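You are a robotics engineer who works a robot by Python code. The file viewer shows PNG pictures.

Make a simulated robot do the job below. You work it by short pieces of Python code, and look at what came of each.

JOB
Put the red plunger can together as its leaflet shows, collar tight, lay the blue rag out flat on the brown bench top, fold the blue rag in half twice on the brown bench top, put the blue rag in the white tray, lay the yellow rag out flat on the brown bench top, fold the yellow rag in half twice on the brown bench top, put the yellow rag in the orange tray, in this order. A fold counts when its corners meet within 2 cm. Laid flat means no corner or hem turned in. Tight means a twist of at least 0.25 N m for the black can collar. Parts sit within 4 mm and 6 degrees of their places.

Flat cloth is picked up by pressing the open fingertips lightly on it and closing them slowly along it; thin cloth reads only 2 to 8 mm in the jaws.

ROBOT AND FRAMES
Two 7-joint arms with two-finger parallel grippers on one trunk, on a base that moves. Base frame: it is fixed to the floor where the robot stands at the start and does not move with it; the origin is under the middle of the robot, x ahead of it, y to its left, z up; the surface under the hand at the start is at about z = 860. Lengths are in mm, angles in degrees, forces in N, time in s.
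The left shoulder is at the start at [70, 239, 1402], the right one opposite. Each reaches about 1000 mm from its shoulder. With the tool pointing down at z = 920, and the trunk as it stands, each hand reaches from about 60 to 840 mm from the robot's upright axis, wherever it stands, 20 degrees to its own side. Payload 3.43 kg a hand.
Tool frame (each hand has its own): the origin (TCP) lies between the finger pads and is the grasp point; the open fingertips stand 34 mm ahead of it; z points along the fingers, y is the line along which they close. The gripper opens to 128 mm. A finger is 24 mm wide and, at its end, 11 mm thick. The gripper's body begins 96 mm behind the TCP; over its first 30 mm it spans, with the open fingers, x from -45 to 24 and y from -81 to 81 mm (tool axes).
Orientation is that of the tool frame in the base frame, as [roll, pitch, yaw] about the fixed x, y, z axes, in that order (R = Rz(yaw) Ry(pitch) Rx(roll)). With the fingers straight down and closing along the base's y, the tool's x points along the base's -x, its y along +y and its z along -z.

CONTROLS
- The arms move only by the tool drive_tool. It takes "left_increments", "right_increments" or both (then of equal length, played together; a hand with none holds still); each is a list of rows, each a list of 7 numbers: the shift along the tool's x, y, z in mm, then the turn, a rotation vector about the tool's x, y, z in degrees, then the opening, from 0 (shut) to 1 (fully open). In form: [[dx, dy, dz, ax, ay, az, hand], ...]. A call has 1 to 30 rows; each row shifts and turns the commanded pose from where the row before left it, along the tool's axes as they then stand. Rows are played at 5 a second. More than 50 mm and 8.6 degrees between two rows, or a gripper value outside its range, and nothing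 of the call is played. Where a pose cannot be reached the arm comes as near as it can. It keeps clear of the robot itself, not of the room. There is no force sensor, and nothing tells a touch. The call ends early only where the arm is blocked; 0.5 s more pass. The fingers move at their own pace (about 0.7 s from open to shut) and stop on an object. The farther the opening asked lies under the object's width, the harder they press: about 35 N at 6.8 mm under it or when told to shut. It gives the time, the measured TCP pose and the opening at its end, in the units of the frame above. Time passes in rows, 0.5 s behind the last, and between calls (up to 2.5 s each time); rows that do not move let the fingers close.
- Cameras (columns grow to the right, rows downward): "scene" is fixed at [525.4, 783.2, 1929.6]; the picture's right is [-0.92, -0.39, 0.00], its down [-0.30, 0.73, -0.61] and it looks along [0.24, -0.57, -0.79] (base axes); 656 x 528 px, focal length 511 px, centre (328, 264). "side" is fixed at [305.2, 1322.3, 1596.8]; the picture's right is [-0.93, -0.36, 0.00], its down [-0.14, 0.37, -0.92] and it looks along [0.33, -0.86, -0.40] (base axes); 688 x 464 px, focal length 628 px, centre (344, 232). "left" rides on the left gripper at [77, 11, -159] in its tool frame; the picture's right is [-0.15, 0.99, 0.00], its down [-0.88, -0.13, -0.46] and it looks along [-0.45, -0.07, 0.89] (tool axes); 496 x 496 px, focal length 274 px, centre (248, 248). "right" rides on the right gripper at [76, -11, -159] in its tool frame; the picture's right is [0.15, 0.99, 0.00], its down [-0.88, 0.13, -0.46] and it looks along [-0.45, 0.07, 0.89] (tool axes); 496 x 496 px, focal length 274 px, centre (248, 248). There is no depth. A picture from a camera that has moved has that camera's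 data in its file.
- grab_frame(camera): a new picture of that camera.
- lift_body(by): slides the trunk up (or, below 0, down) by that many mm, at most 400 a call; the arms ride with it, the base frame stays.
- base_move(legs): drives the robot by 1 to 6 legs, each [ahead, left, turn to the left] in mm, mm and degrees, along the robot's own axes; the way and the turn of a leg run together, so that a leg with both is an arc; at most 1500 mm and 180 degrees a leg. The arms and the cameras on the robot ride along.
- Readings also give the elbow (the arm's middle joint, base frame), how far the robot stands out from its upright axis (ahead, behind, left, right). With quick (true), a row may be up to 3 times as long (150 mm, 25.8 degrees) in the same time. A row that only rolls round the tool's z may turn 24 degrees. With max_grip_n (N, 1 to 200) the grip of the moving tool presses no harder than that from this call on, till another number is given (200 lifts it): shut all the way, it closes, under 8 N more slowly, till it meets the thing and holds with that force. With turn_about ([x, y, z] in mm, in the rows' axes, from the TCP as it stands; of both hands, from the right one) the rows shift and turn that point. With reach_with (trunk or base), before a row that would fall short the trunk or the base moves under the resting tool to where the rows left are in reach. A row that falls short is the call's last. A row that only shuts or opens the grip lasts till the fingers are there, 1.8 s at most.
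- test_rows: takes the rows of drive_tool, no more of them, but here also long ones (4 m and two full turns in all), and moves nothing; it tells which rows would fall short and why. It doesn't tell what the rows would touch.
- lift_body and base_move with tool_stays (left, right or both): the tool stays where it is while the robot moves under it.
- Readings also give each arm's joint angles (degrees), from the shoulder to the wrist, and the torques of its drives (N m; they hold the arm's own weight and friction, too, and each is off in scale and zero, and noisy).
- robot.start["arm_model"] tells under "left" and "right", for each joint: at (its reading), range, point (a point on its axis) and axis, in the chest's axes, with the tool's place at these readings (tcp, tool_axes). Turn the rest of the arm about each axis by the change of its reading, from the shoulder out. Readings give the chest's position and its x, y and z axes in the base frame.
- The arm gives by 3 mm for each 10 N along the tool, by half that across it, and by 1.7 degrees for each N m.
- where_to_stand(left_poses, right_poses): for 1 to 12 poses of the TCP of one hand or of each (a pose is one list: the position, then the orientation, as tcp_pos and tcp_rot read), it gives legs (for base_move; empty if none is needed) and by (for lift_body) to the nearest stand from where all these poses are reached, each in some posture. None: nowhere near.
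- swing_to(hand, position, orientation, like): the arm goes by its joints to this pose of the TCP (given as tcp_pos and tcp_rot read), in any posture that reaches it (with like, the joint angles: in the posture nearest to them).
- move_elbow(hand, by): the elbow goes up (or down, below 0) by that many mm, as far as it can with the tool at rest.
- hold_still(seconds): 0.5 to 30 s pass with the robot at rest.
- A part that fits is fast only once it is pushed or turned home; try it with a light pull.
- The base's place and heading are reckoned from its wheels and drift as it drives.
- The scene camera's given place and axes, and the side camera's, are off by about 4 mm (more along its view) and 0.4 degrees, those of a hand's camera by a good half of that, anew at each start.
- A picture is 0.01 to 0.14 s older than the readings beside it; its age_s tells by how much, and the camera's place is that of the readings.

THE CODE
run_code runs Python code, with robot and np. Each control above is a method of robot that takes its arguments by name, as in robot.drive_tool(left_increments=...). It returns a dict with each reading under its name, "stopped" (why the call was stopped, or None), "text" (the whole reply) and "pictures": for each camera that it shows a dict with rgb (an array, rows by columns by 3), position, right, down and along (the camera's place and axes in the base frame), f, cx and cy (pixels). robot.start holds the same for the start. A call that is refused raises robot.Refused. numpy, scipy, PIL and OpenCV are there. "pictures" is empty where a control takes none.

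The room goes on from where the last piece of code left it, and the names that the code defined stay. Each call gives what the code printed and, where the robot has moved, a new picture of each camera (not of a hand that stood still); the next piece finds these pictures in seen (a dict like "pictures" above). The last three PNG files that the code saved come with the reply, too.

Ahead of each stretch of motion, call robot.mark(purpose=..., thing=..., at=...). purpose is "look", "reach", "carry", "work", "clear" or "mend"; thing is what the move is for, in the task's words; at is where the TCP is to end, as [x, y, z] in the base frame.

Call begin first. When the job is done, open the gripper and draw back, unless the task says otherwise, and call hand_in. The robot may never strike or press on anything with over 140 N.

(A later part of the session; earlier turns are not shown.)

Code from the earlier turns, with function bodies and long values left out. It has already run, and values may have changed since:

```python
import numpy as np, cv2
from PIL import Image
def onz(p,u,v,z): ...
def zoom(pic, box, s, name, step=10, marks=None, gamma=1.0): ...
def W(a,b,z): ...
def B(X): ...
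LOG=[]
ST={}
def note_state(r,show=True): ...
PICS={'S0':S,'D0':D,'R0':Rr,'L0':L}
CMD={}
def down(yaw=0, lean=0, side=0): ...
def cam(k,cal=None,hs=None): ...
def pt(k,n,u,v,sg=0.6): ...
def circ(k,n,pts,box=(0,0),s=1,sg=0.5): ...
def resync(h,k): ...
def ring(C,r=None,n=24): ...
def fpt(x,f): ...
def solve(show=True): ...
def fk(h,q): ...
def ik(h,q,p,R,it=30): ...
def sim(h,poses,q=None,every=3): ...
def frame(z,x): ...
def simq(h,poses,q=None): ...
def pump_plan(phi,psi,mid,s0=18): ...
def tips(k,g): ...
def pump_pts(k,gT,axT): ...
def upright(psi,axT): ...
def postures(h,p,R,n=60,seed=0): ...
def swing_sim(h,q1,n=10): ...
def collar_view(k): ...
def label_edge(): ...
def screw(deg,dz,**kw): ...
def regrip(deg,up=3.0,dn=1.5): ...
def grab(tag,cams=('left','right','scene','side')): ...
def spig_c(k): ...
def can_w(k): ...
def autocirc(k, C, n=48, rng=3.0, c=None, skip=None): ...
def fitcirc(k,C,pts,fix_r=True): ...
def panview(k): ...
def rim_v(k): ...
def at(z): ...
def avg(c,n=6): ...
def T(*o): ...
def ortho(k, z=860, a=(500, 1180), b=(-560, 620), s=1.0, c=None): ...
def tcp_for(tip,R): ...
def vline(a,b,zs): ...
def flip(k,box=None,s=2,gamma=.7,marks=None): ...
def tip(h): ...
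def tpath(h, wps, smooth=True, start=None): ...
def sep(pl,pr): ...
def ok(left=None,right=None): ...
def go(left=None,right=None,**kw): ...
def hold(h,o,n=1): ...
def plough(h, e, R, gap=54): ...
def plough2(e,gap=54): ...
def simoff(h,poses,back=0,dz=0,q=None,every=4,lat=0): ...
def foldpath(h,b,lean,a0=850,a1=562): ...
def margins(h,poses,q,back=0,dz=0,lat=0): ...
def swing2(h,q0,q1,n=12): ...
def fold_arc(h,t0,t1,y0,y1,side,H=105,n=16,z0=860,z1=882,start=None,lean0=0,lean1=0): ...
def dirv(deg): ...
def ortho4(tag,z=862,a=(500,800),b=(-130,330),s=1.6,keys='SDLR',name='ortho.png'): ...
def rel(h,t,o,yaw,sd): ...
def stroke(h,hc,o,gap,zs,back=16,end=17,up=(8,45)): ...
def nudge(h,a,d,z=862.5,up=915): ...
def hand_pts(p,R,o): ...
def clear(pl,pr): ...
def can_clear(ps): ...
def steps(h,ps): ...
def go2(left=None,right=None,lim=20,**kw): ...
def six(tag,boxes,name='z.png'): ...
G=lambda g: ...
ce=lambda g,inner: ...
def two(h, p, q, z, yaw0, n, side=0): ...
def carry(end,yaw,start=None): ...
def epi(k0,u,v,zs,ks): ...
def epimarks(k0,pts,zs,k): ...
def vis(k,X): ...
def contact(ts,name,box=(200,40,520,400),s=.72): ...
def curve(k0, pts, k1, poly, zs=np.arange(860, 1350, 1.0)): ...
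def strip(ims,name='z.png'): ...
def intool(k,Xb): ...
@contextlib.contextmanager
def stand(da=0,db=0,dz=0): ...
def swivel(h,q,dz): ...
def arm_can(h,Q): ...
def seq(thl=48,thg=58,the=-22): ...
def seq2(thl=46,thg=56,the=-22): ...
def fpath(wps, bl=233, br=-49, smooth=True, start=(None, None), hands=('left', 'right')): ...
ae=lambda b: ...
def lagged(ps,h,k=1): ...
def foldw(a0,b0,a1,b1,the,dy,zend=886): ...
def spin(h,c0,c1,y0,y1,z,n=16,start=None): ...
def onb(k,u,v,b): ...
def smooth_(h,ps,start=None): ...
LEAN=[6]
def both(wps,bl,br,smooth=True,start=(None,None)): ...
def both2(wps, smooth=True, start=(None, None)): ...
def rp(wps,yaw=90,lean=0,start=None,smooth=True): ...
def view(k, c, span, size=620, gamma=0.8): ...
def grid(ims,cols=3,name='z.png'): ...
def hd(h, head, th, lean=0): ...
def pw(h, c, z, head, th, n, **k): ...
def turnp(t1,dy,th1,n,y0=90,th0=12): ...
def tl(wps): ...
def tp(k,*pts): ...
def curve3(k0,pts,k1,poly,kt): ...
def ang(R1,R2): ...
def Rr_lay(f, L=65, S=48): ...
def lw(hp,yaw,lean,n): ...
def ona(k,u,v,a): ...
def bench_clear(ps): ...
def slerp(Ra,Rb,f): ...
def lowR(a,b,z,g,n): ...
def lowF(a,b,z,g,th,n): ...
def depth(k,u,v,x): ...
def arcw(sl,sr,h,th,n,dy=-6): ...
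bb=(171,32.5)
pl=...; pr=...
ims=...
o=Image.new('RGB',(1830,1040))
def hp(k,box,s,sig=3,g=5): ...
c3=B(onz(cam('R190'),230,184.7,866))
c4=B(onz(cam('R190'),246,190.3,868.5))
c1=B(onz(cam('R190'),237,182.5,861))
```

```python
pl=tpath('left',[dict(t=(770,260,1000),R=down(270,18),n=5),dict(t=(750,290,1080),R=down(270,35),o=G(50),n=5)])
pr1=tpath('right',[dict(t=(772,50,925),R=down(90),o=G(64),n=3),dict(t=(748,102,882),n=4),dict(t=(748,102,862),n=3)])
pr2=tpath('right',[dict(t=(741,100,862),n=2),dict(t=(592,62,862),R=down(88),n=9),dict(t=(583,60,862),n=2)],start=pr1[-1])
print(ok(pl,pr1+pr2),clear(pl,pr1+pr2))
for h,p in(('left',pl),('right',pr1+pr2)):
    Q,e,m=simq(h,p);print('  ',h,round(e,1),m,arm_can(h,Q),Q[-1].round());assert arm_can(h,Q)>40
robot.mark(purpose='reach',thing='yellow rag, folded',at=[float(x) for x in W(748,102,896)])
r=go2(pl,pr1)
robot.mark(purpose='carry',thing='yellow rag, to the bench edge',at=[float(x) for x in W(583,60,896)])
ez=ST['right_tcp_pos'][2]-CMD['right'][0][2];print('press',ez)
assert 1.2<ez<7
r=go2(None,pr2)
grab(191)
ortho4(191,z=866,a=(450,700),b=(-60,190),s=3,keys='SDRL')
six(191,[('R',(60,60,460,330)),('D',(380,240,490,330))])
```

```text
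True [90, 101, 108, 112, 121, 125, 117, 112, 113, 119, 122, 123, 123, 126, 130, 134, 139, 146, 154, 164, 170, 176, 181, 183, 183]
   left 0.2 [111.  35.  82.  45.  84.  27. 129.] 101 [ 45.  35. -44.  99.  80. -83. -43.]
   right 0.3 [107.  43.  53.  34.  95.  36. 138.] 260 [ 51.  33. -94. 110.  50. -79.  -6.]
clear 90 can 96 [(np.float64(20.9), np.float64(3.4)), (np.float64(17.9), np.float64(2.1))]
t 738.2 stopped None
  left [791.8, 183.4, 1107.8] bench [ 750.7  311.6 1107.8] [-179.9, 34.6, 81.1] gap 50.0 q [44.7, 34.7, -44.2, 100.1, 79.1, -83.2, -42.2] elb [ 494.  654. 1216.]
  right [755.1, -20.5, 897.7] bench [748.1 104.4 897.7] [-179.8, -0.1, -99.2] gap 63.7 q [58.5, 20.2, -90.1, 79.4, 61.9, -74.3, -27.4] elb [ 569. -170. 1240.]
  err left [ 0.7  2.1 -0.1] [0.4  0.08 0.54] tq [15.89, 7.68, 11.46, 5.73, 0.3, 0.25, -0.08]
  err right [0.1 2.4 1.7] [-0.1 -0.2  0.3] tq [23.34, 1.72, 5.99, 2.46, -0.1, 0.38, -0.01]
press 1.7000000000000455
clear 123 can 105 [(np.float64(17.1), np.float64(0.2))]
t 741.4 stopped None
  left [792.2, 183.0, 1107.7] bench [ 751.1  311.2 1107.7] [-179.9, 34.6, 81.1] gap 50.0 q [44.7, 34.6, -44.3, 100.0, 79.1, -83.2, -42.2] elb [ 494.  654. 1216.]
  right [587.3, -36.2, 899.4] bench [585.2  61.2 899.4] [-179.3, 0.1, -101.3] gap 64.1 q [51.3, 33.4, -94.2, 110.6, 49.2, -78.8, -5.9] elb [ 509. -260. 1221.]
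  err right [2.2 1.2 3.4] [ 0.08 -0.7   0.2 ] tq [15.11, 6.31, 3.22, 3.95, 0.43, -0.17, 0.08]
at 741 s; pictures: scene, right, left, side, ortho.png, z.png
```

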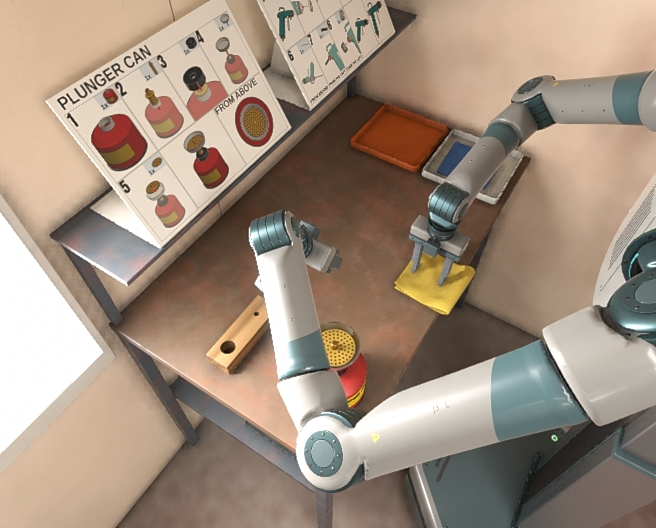

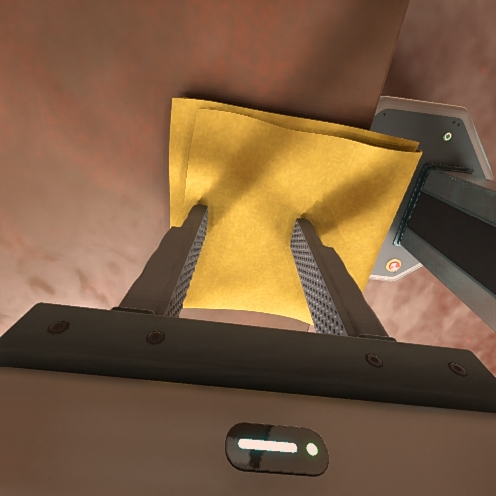

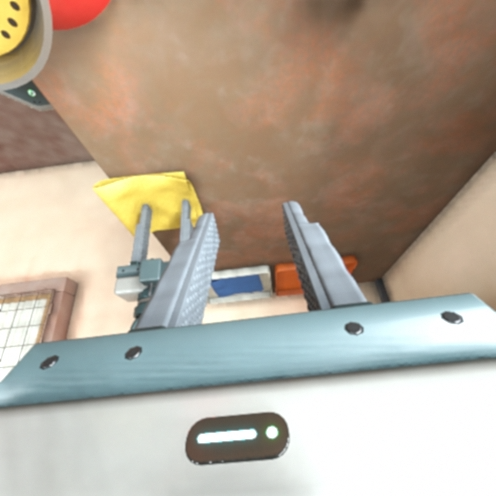

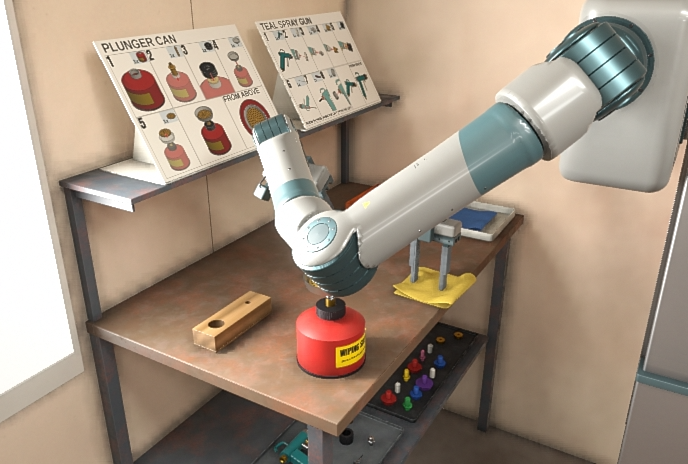

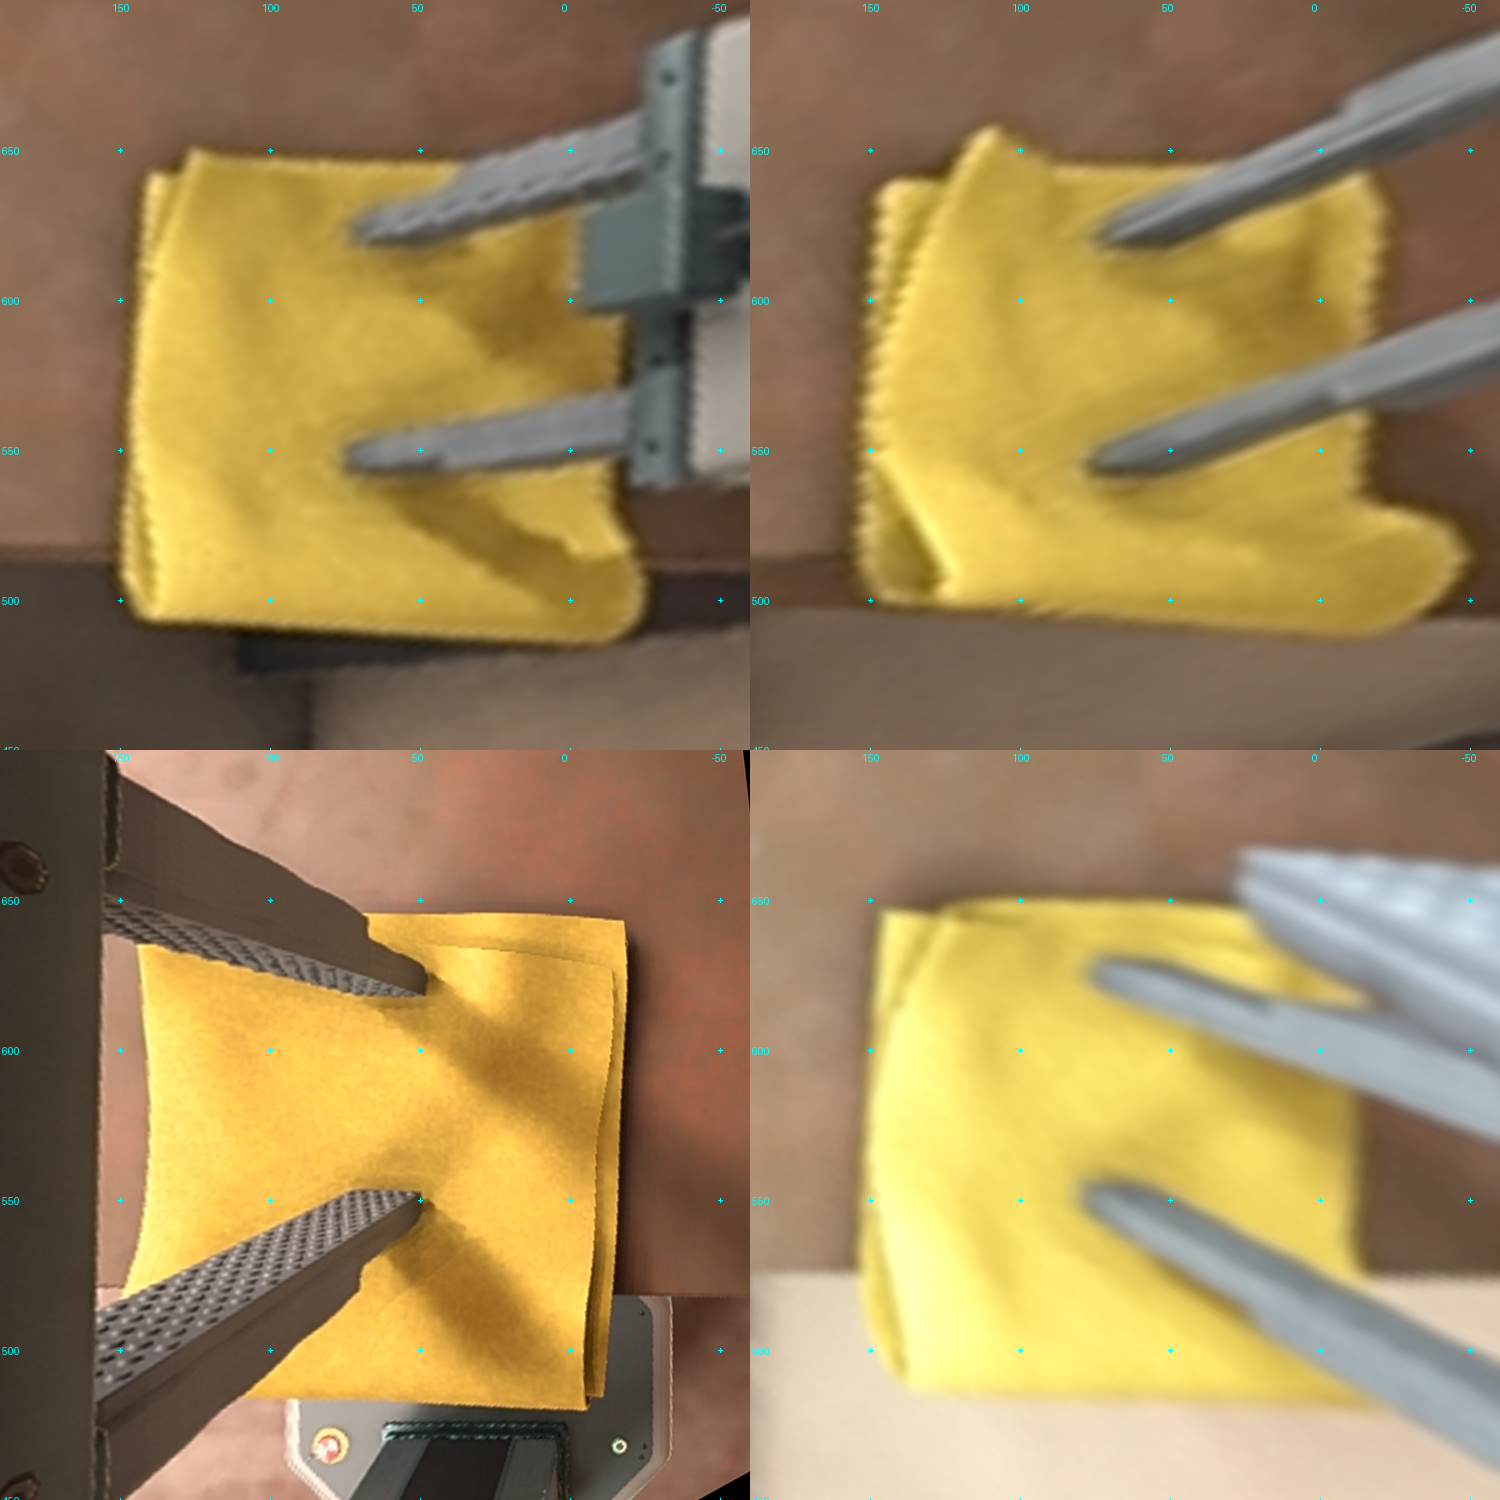

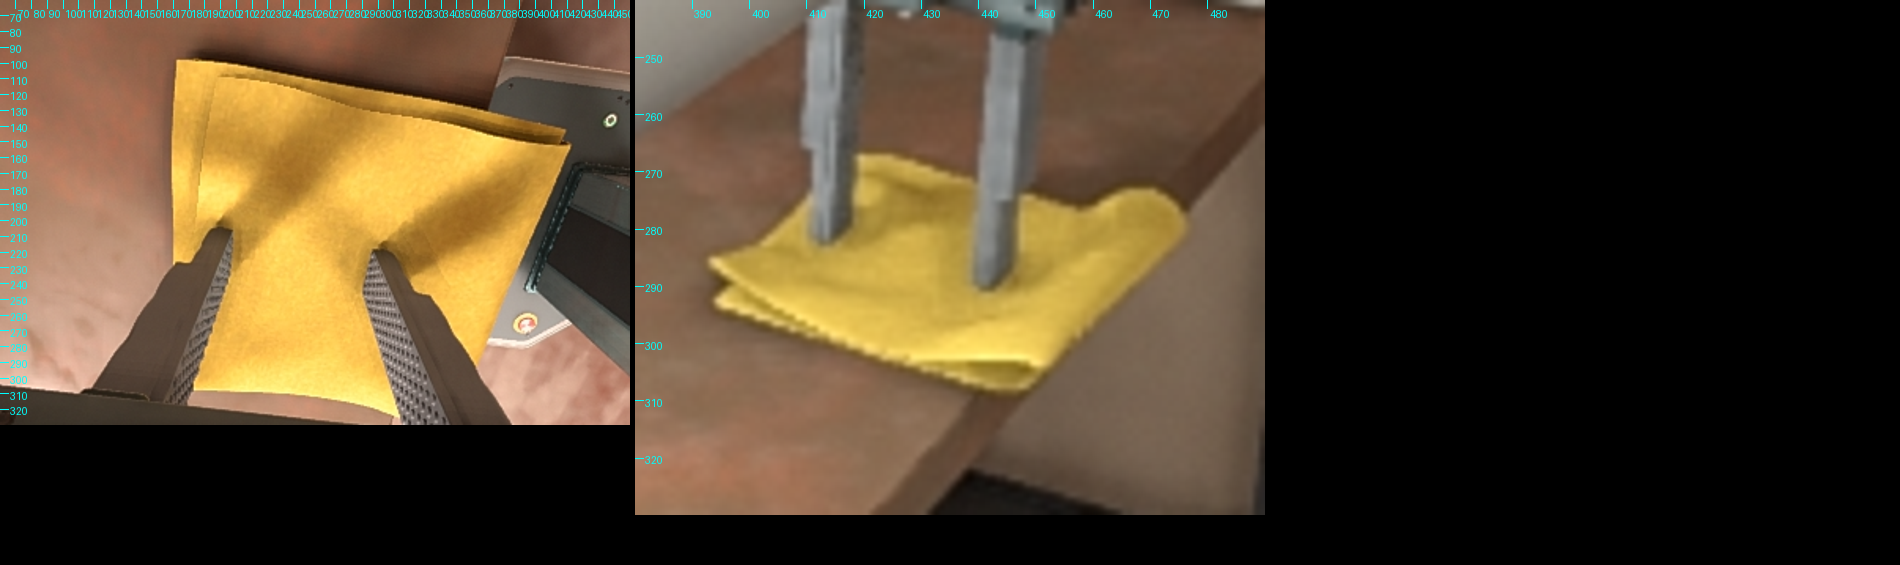

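```python
six(191,[('S',(380,0,430,40)),('D',(370,80,420,120)),('S',(40,215,150,300)),('D',(50,170,150,230)),('S',(340,90,460,180)),('D',(330,160,450,240))])
```

```text
at 741 s; pictures: z.png
```

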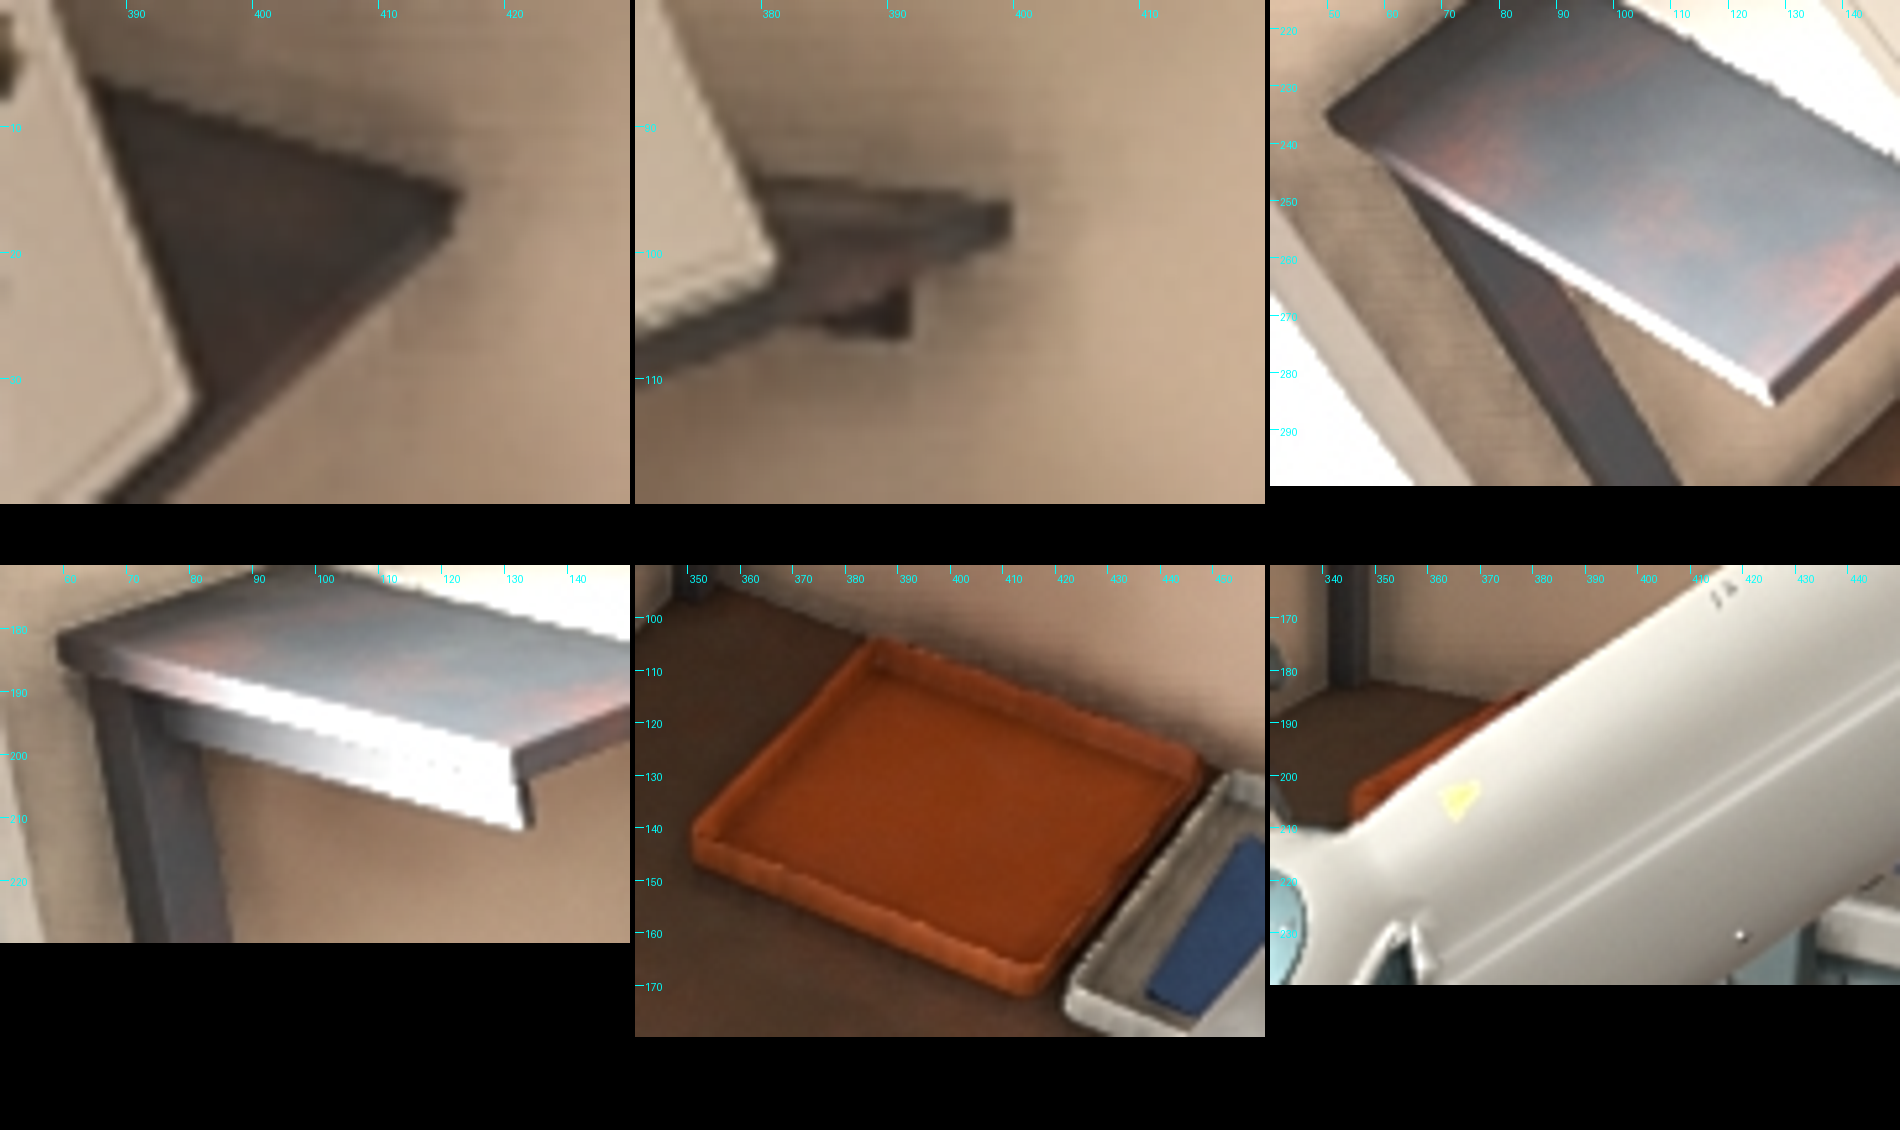

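```python
print('R top',T(('S191',417,15.3),('D191',399.7,96)),'R bot',T(('S191',416,18.5),('D191',399.7,99.5)))
print('L top',T(('S191',127.3,282),('D191',131.2,199.2)),'L bot',T(('S191',128.3,286),('D191',131.8,204.3)))
for b in(-470,-490,-510): print('brk',onb('D191',391.7,106.7,b))
for b in(540,560,580): print('brkL',onb('D191',133,211.8,b))
for uv in[(351,140),(385,103.5),(448,126),(415,166)]: print('rim',B(onz(cam('S191'),*uv,882)))
ortho('S191',z=882,a=(740,1080),b=(-560,-200),s=2.6).save('z.png')
```

```text
R top (array([ 957. , -539.8, 1188.9]), [1.2, 1.2]) R bot (array([ 960.7, -546.6, 1175.6]), [0.3, 0.3])
L top (array([ 976.9,  597.7, 1188.8]), [0.4, 0.4]) L bot (array([ 975.7,  599.7, 1179.5]), [0.1, 0.1])
brk [ 953.  -470.  1166.7]
brk [ 962.5 -490.  1161.9]
brk [ 972.  -510.  1157.2]
brkL [1045.2  540.  1130.1]
brkL [1021.7  560.  1141.6]
brkL [ 998.2  580.  1153.2]
rim [1019.1 -286.5  882. ]
rim [1017.9 -514.1  882. ]
rim [ 785.6 -513.8  882. ]
rim [ 792.3 -282.7  882. ]
at 741 s; pictures: z.png
```

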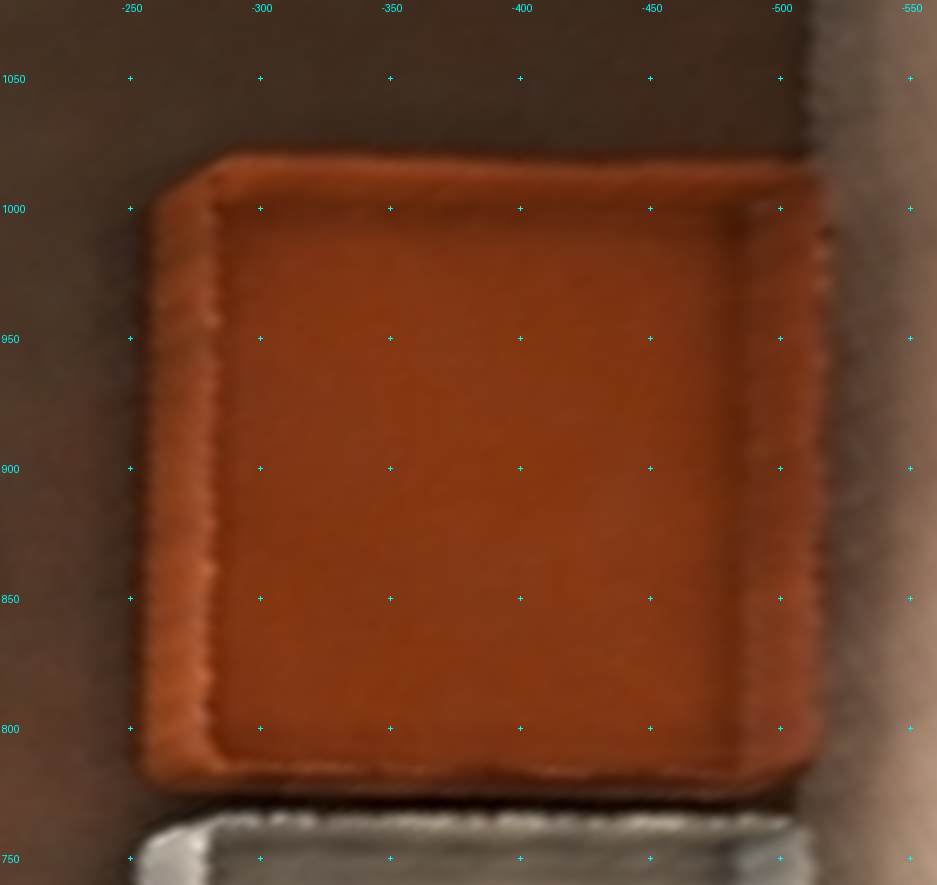

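```python
LEAN[0]=0
p0=tpath('right',[dict(t=(582,61,892),n=2),dict(t=(545,64,922),R=down(89,0,22),n=3)],smooth=False)
_,p1=fpath([('l',477,892,70,50,4),('l',477,835,70,54,3),('l',511,826,66,54,3),('l',512,846,52,54,2),('l',514,868,38,54,3),('l',515,869,18,54,2),('l',516,869,0,54,3)],172,65,start=(None,p0[-1]),smooth=False)
pr=lagged(smooth_('right',p0+p1),'right')
Q,e,m=simq('right',pr);print(len(pr),e,m,steps('right',pr))
robot.mark(purpose='reach',thing='yellow rag, folded edge',at=[float(x) for x in W(489,65,890)])
r=go2(None,pr)
grab(192)
ortho4(192,z=866,a=(450,700),b=(-60,190),s=3,keys='SDRL')
six(192,[('R',(120,110,340,330)),('D',(380,240,490,330)),('L',(60,140,240,280))])
```

```text
27 0.287847471549837 [101.  51.  23.  10. 112.   7. 144.] (np.float64(19.2), np.float64(7.3))
clear 182 can 105 [(np.float64(19.2), np.float64(7.3))]
t 747.0 stopped None
  left [791.1, 181.8, 1108.5] bench [ 750.2  309.9 1108.5] [-179.9, 34.6, 81.1] gap 50.0 q [44.8, 34.6, -44.3, 99.9, 79.2, -83.3, -42.2] elb [ 496.  650. 1214.]
  right [492.9, -17.0, 889.5] bench [488.9  64.6 889.5] [-125.9, 0.0, -99.3] gap 8.8 q [26.9, 32.2, -111.8, 119.2, -37.6, -97.3, 17.1] elb [ 376. -254. 1112.]
  err right [ 0.  -0.4 -0.1] [ 0.  -0.1  0.2] tq [8.92, 5.77, 2.11, 6.8, -0.75, -0.08, -0.03]
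at 747 s; pictures: scene, right, side, ortho.png, z.png
```

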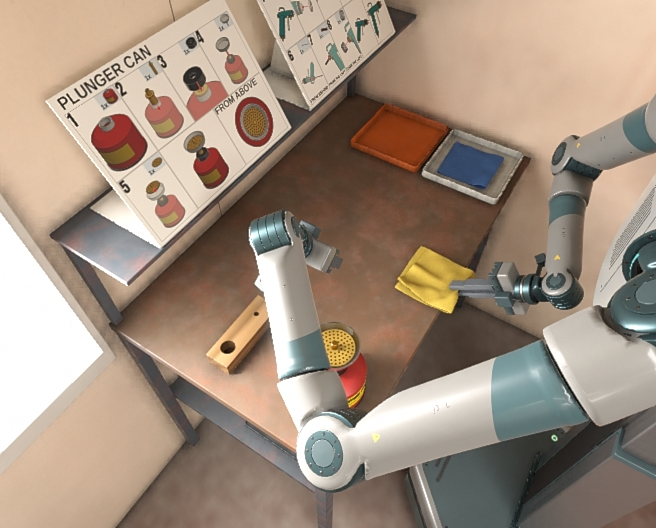

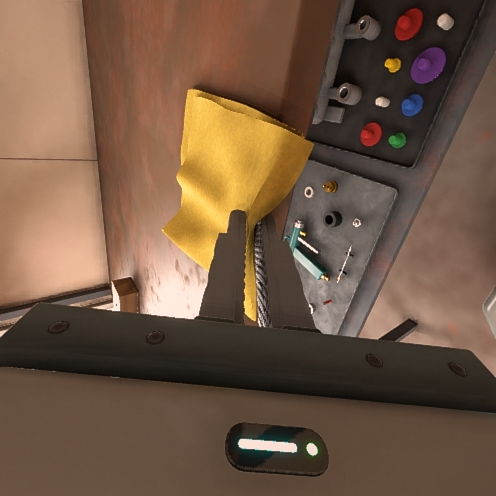

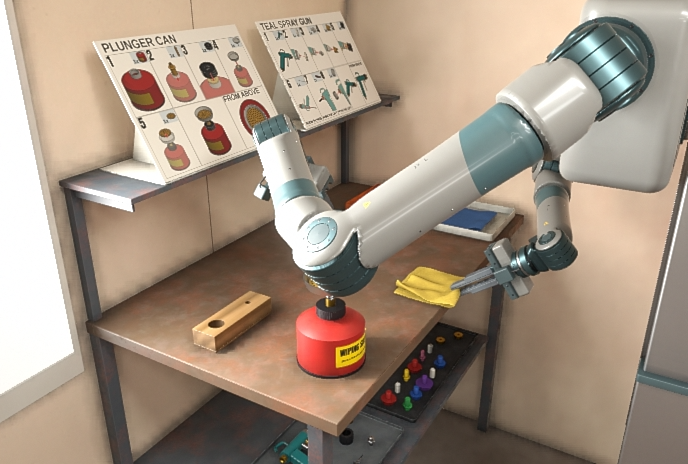

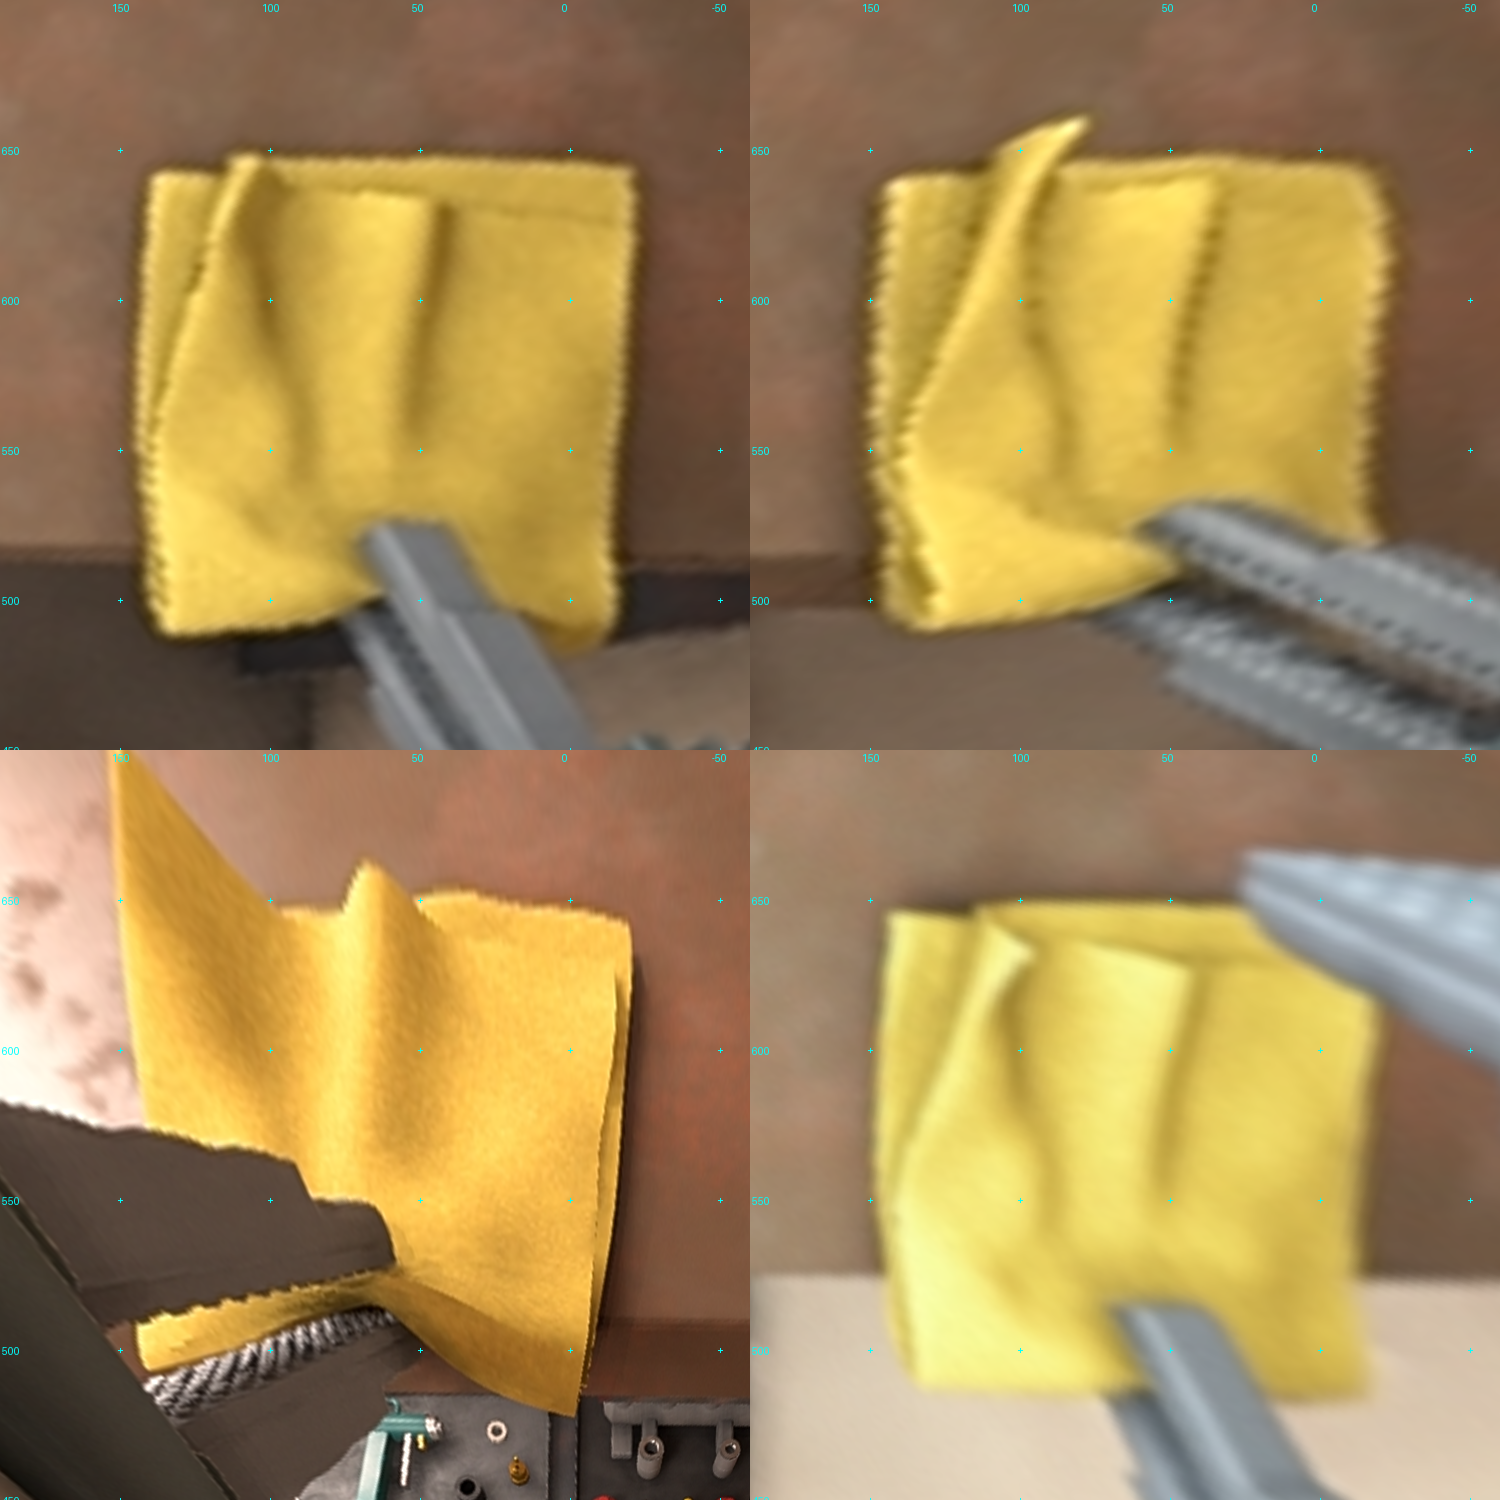

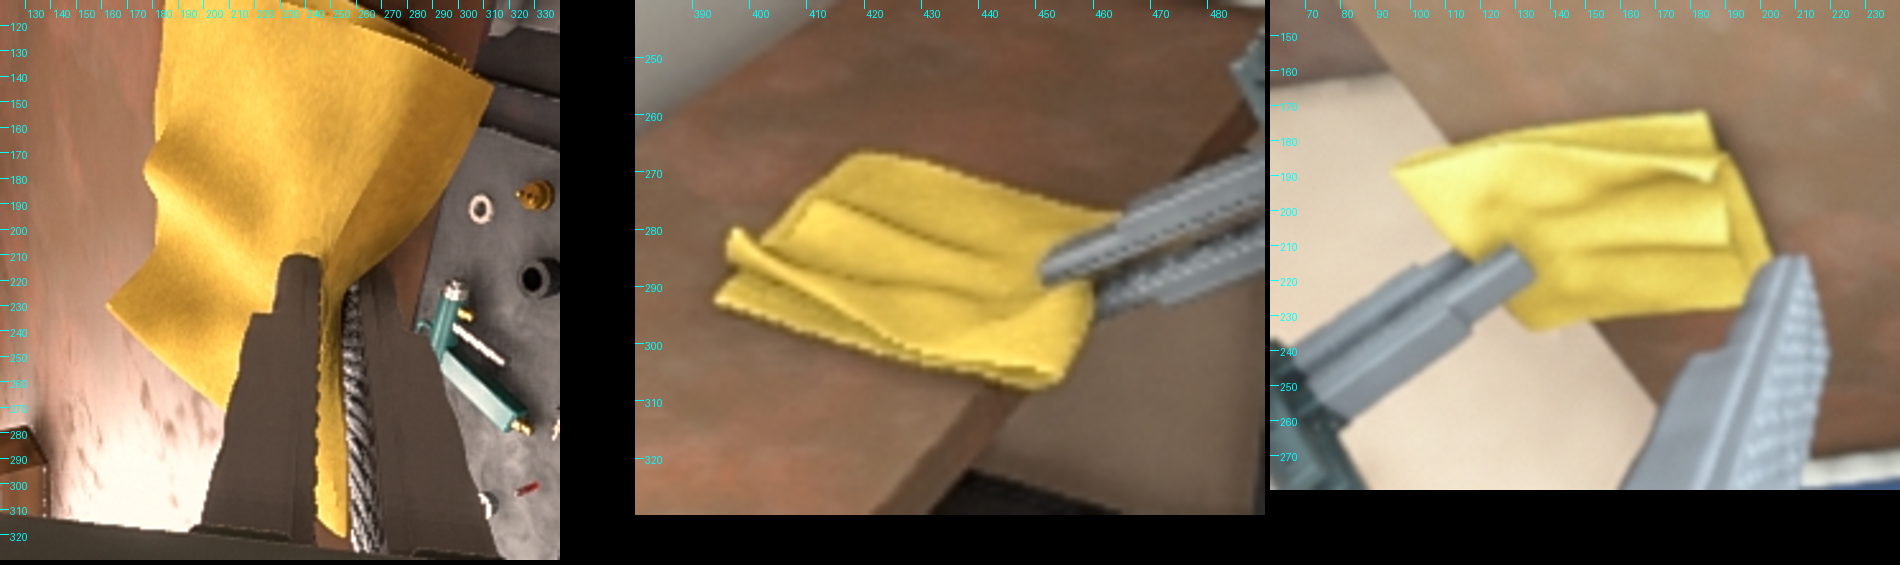

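```python
grid([ortho(k,866,a=(450,700),b=(-60,190),s=2.4) for k in('S150','S151','L151','S191','S192','D192')],3,'z.png')
ims=[zoom(PICS['R151'],(120,60,340,330),2.2,None,gamma=.7),zoom(PICS['D151'],(380,240,490,330),5,None,gamma=.7),zoom(PICS['R152'],(120,60,400,330),2.2,None,gamma=.7),zoom(PICS['R192'],(215,130,325,330),3,None,gamma=.7),zoom(PICS['R154'],(100,40,400,330),2,None,gamma=.7),zoom(PICS['R155'],(60,30,360,330),2,None,gamma=.7)]
o=Image.new('RGB',(1860,1210))
for i,im in enumerate(ims):o.paste(im,((i%3)*620,(i//3)*605))
o.save('z2.png')
print([ (l['clock'],l['right_finger_gap']) for l in LOG if 'right_finger_gap' in l and 4<l['right_finger_gap']<10][-12:])
```

```text
[(403.7, 6.3), (405.4, 6.3), (408.5, 6.1), (410.3, 4.9), (424.0, 6.2), (426.3, 4.6), (563.3, 6.2), (567.0, 5.9), (569.6, 5.9), (575.5, 5.9), (578.4, 5.8), (747.0, 8.8)]
at 747 s; pictures: z.png, z2.png
```

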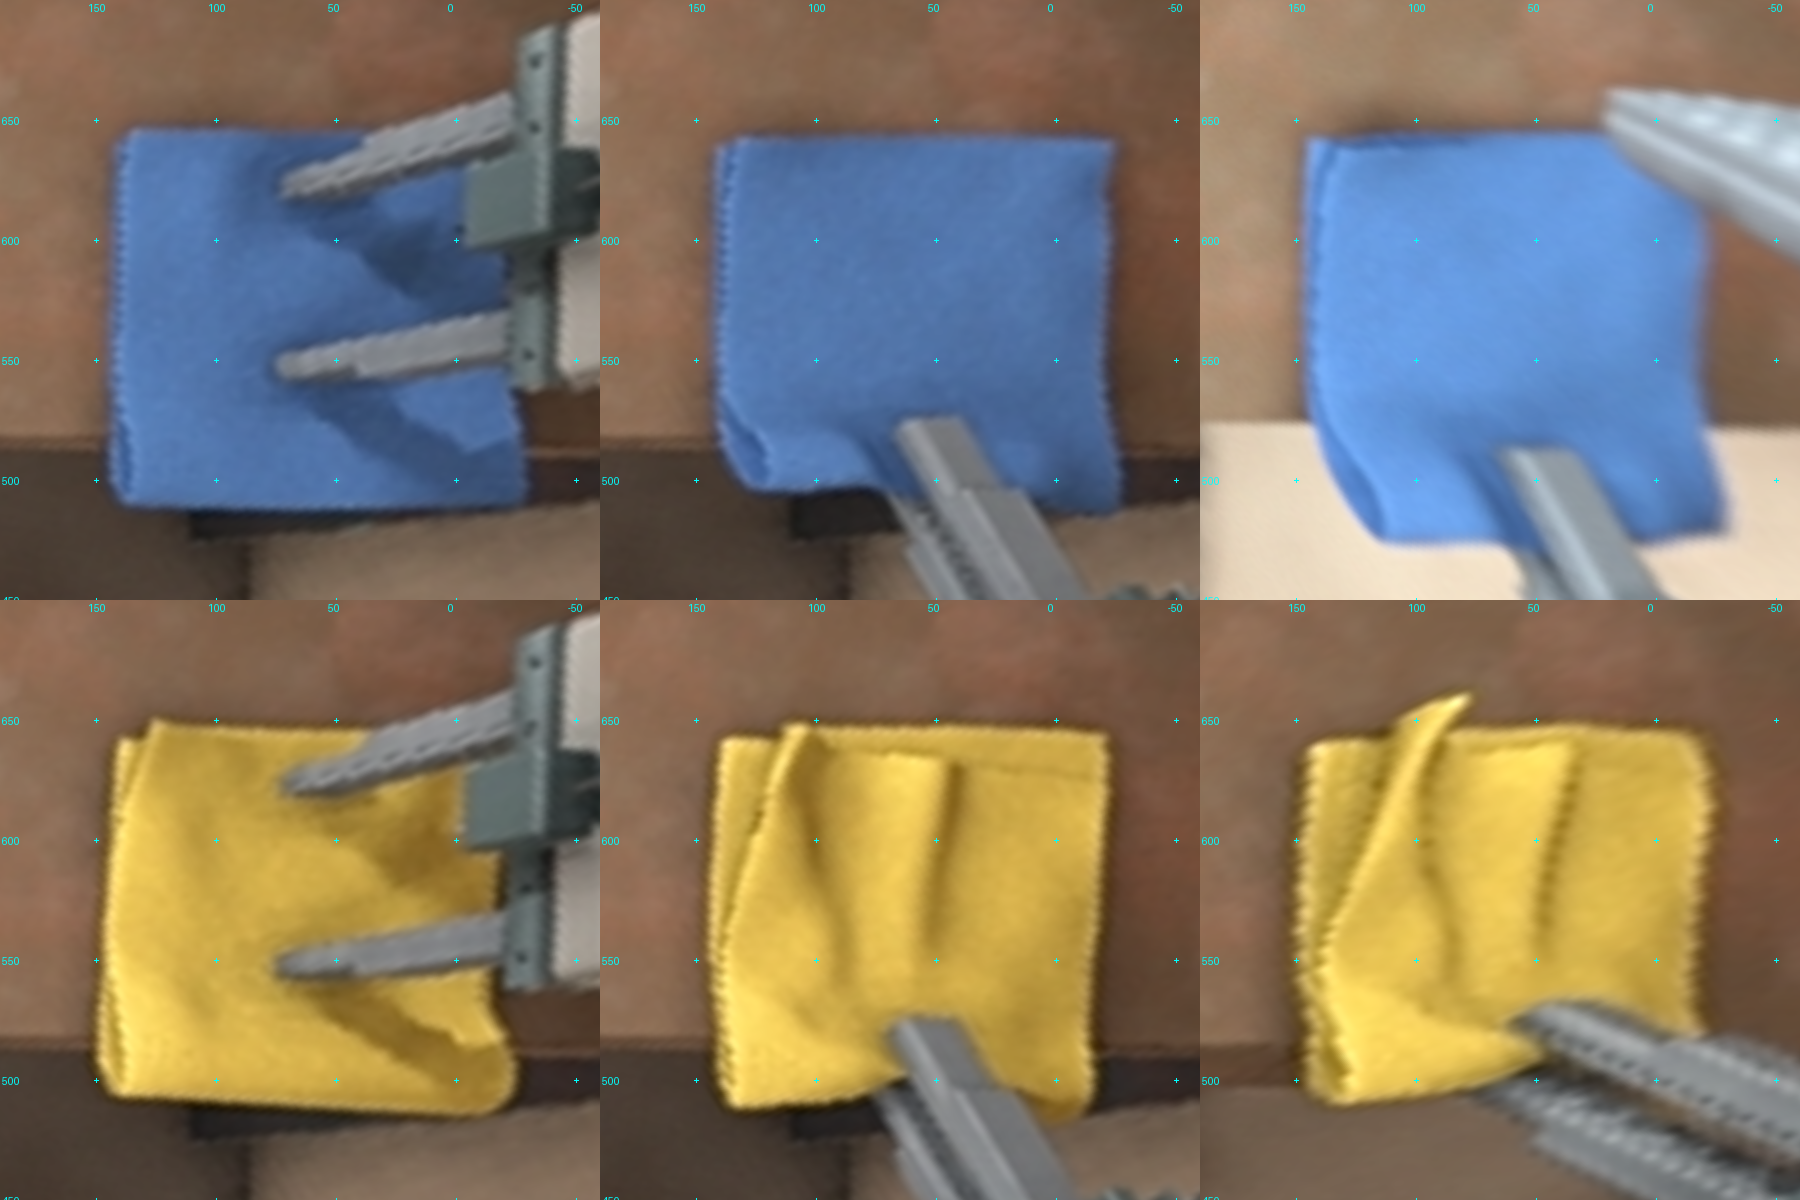

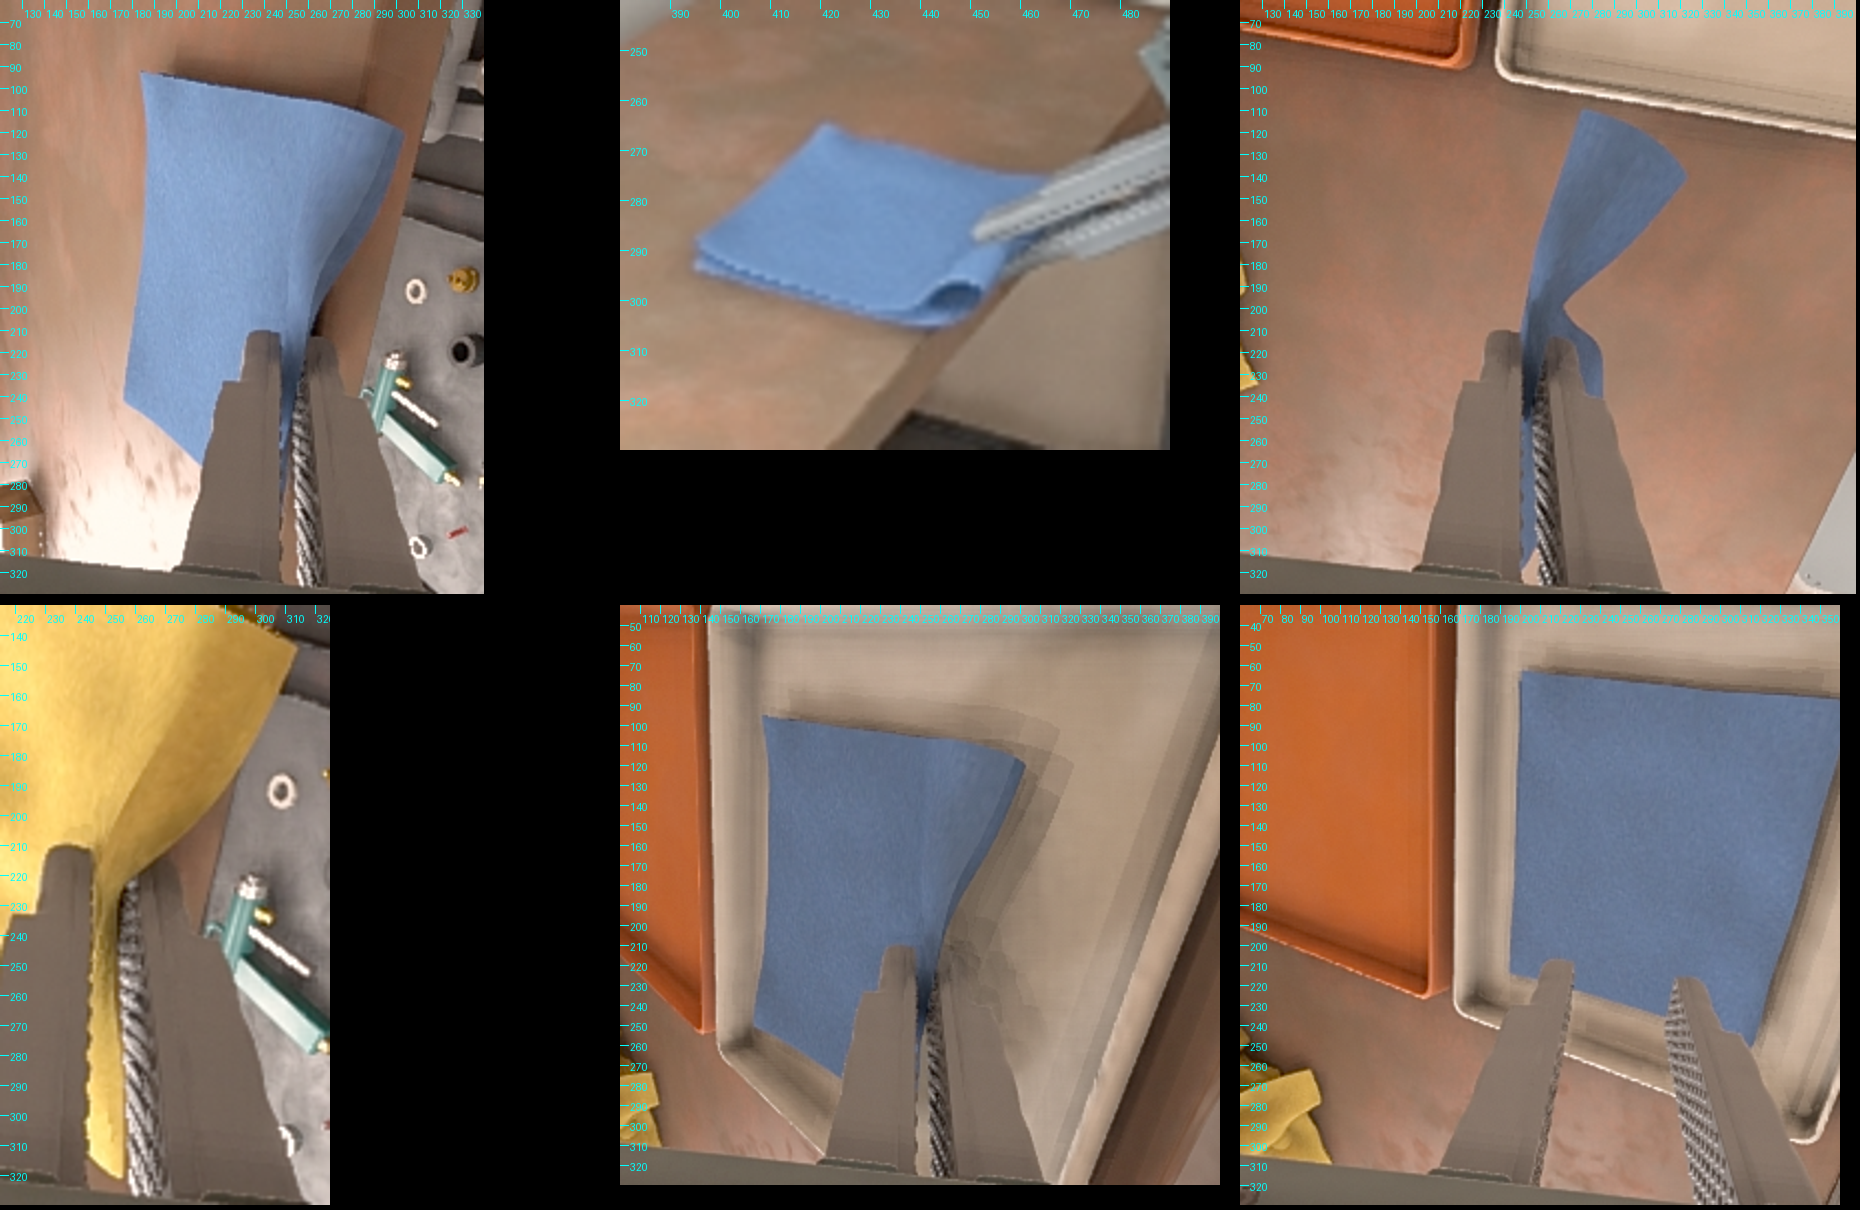

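```python
_,pr=fpath([('l',514,864,24,54,2),('l',513,858,40,56,2)],172,65)
robot.mark(purpose='mend',thing='yellow rag: let the puckered top leaf relax',at=[float(x) for x in pr[-1][0]])
print(bench_clear(pr))
r=go2(None,pr)
grab(193)
ortho4(193,z=866,a=(450,700),b=(-60,190),s=3,keys='SDRL')
six(193,[('R',(120,60,360,330)),('D',(380,240,490,330)),('L',(60,140,240,280))])
```

```text
[8.4, 6.8, 5.9, 5.8, 4.8]
clear 305 can 105 [(np.float64(3.1), np.float64(1.0))]
t 749.0 stopped None
  left [791.1, 181.9, 1108.5] bench [ 750.2  310.  1108.5] [-179.9, 34.6, 81.1] gap 50.0 q [44.8, 34.6, -44.3, 99.9, 79.2, -83.3, -42.2] elb [ 496.  650. 1214.]
  right [499.8, -18.6, 893.3] bench [496.   64.1 893.3] [-124.1, -0.1, -99.3] gap 40.2 q [27.1, 32.3, -111.7, 118.9, -39.0, -97.4, 17.0] elb [ 379. -252. 1115.]
  err right [ 0.  -0.9 -0.3] [-0.1  0.1  0.2] tq [9.87, 6.73, 2.49, 7.6, -0.86, -0.04, 0.02]
at 749 s; pictures: scene, right, side, ortho.png, z.png
```

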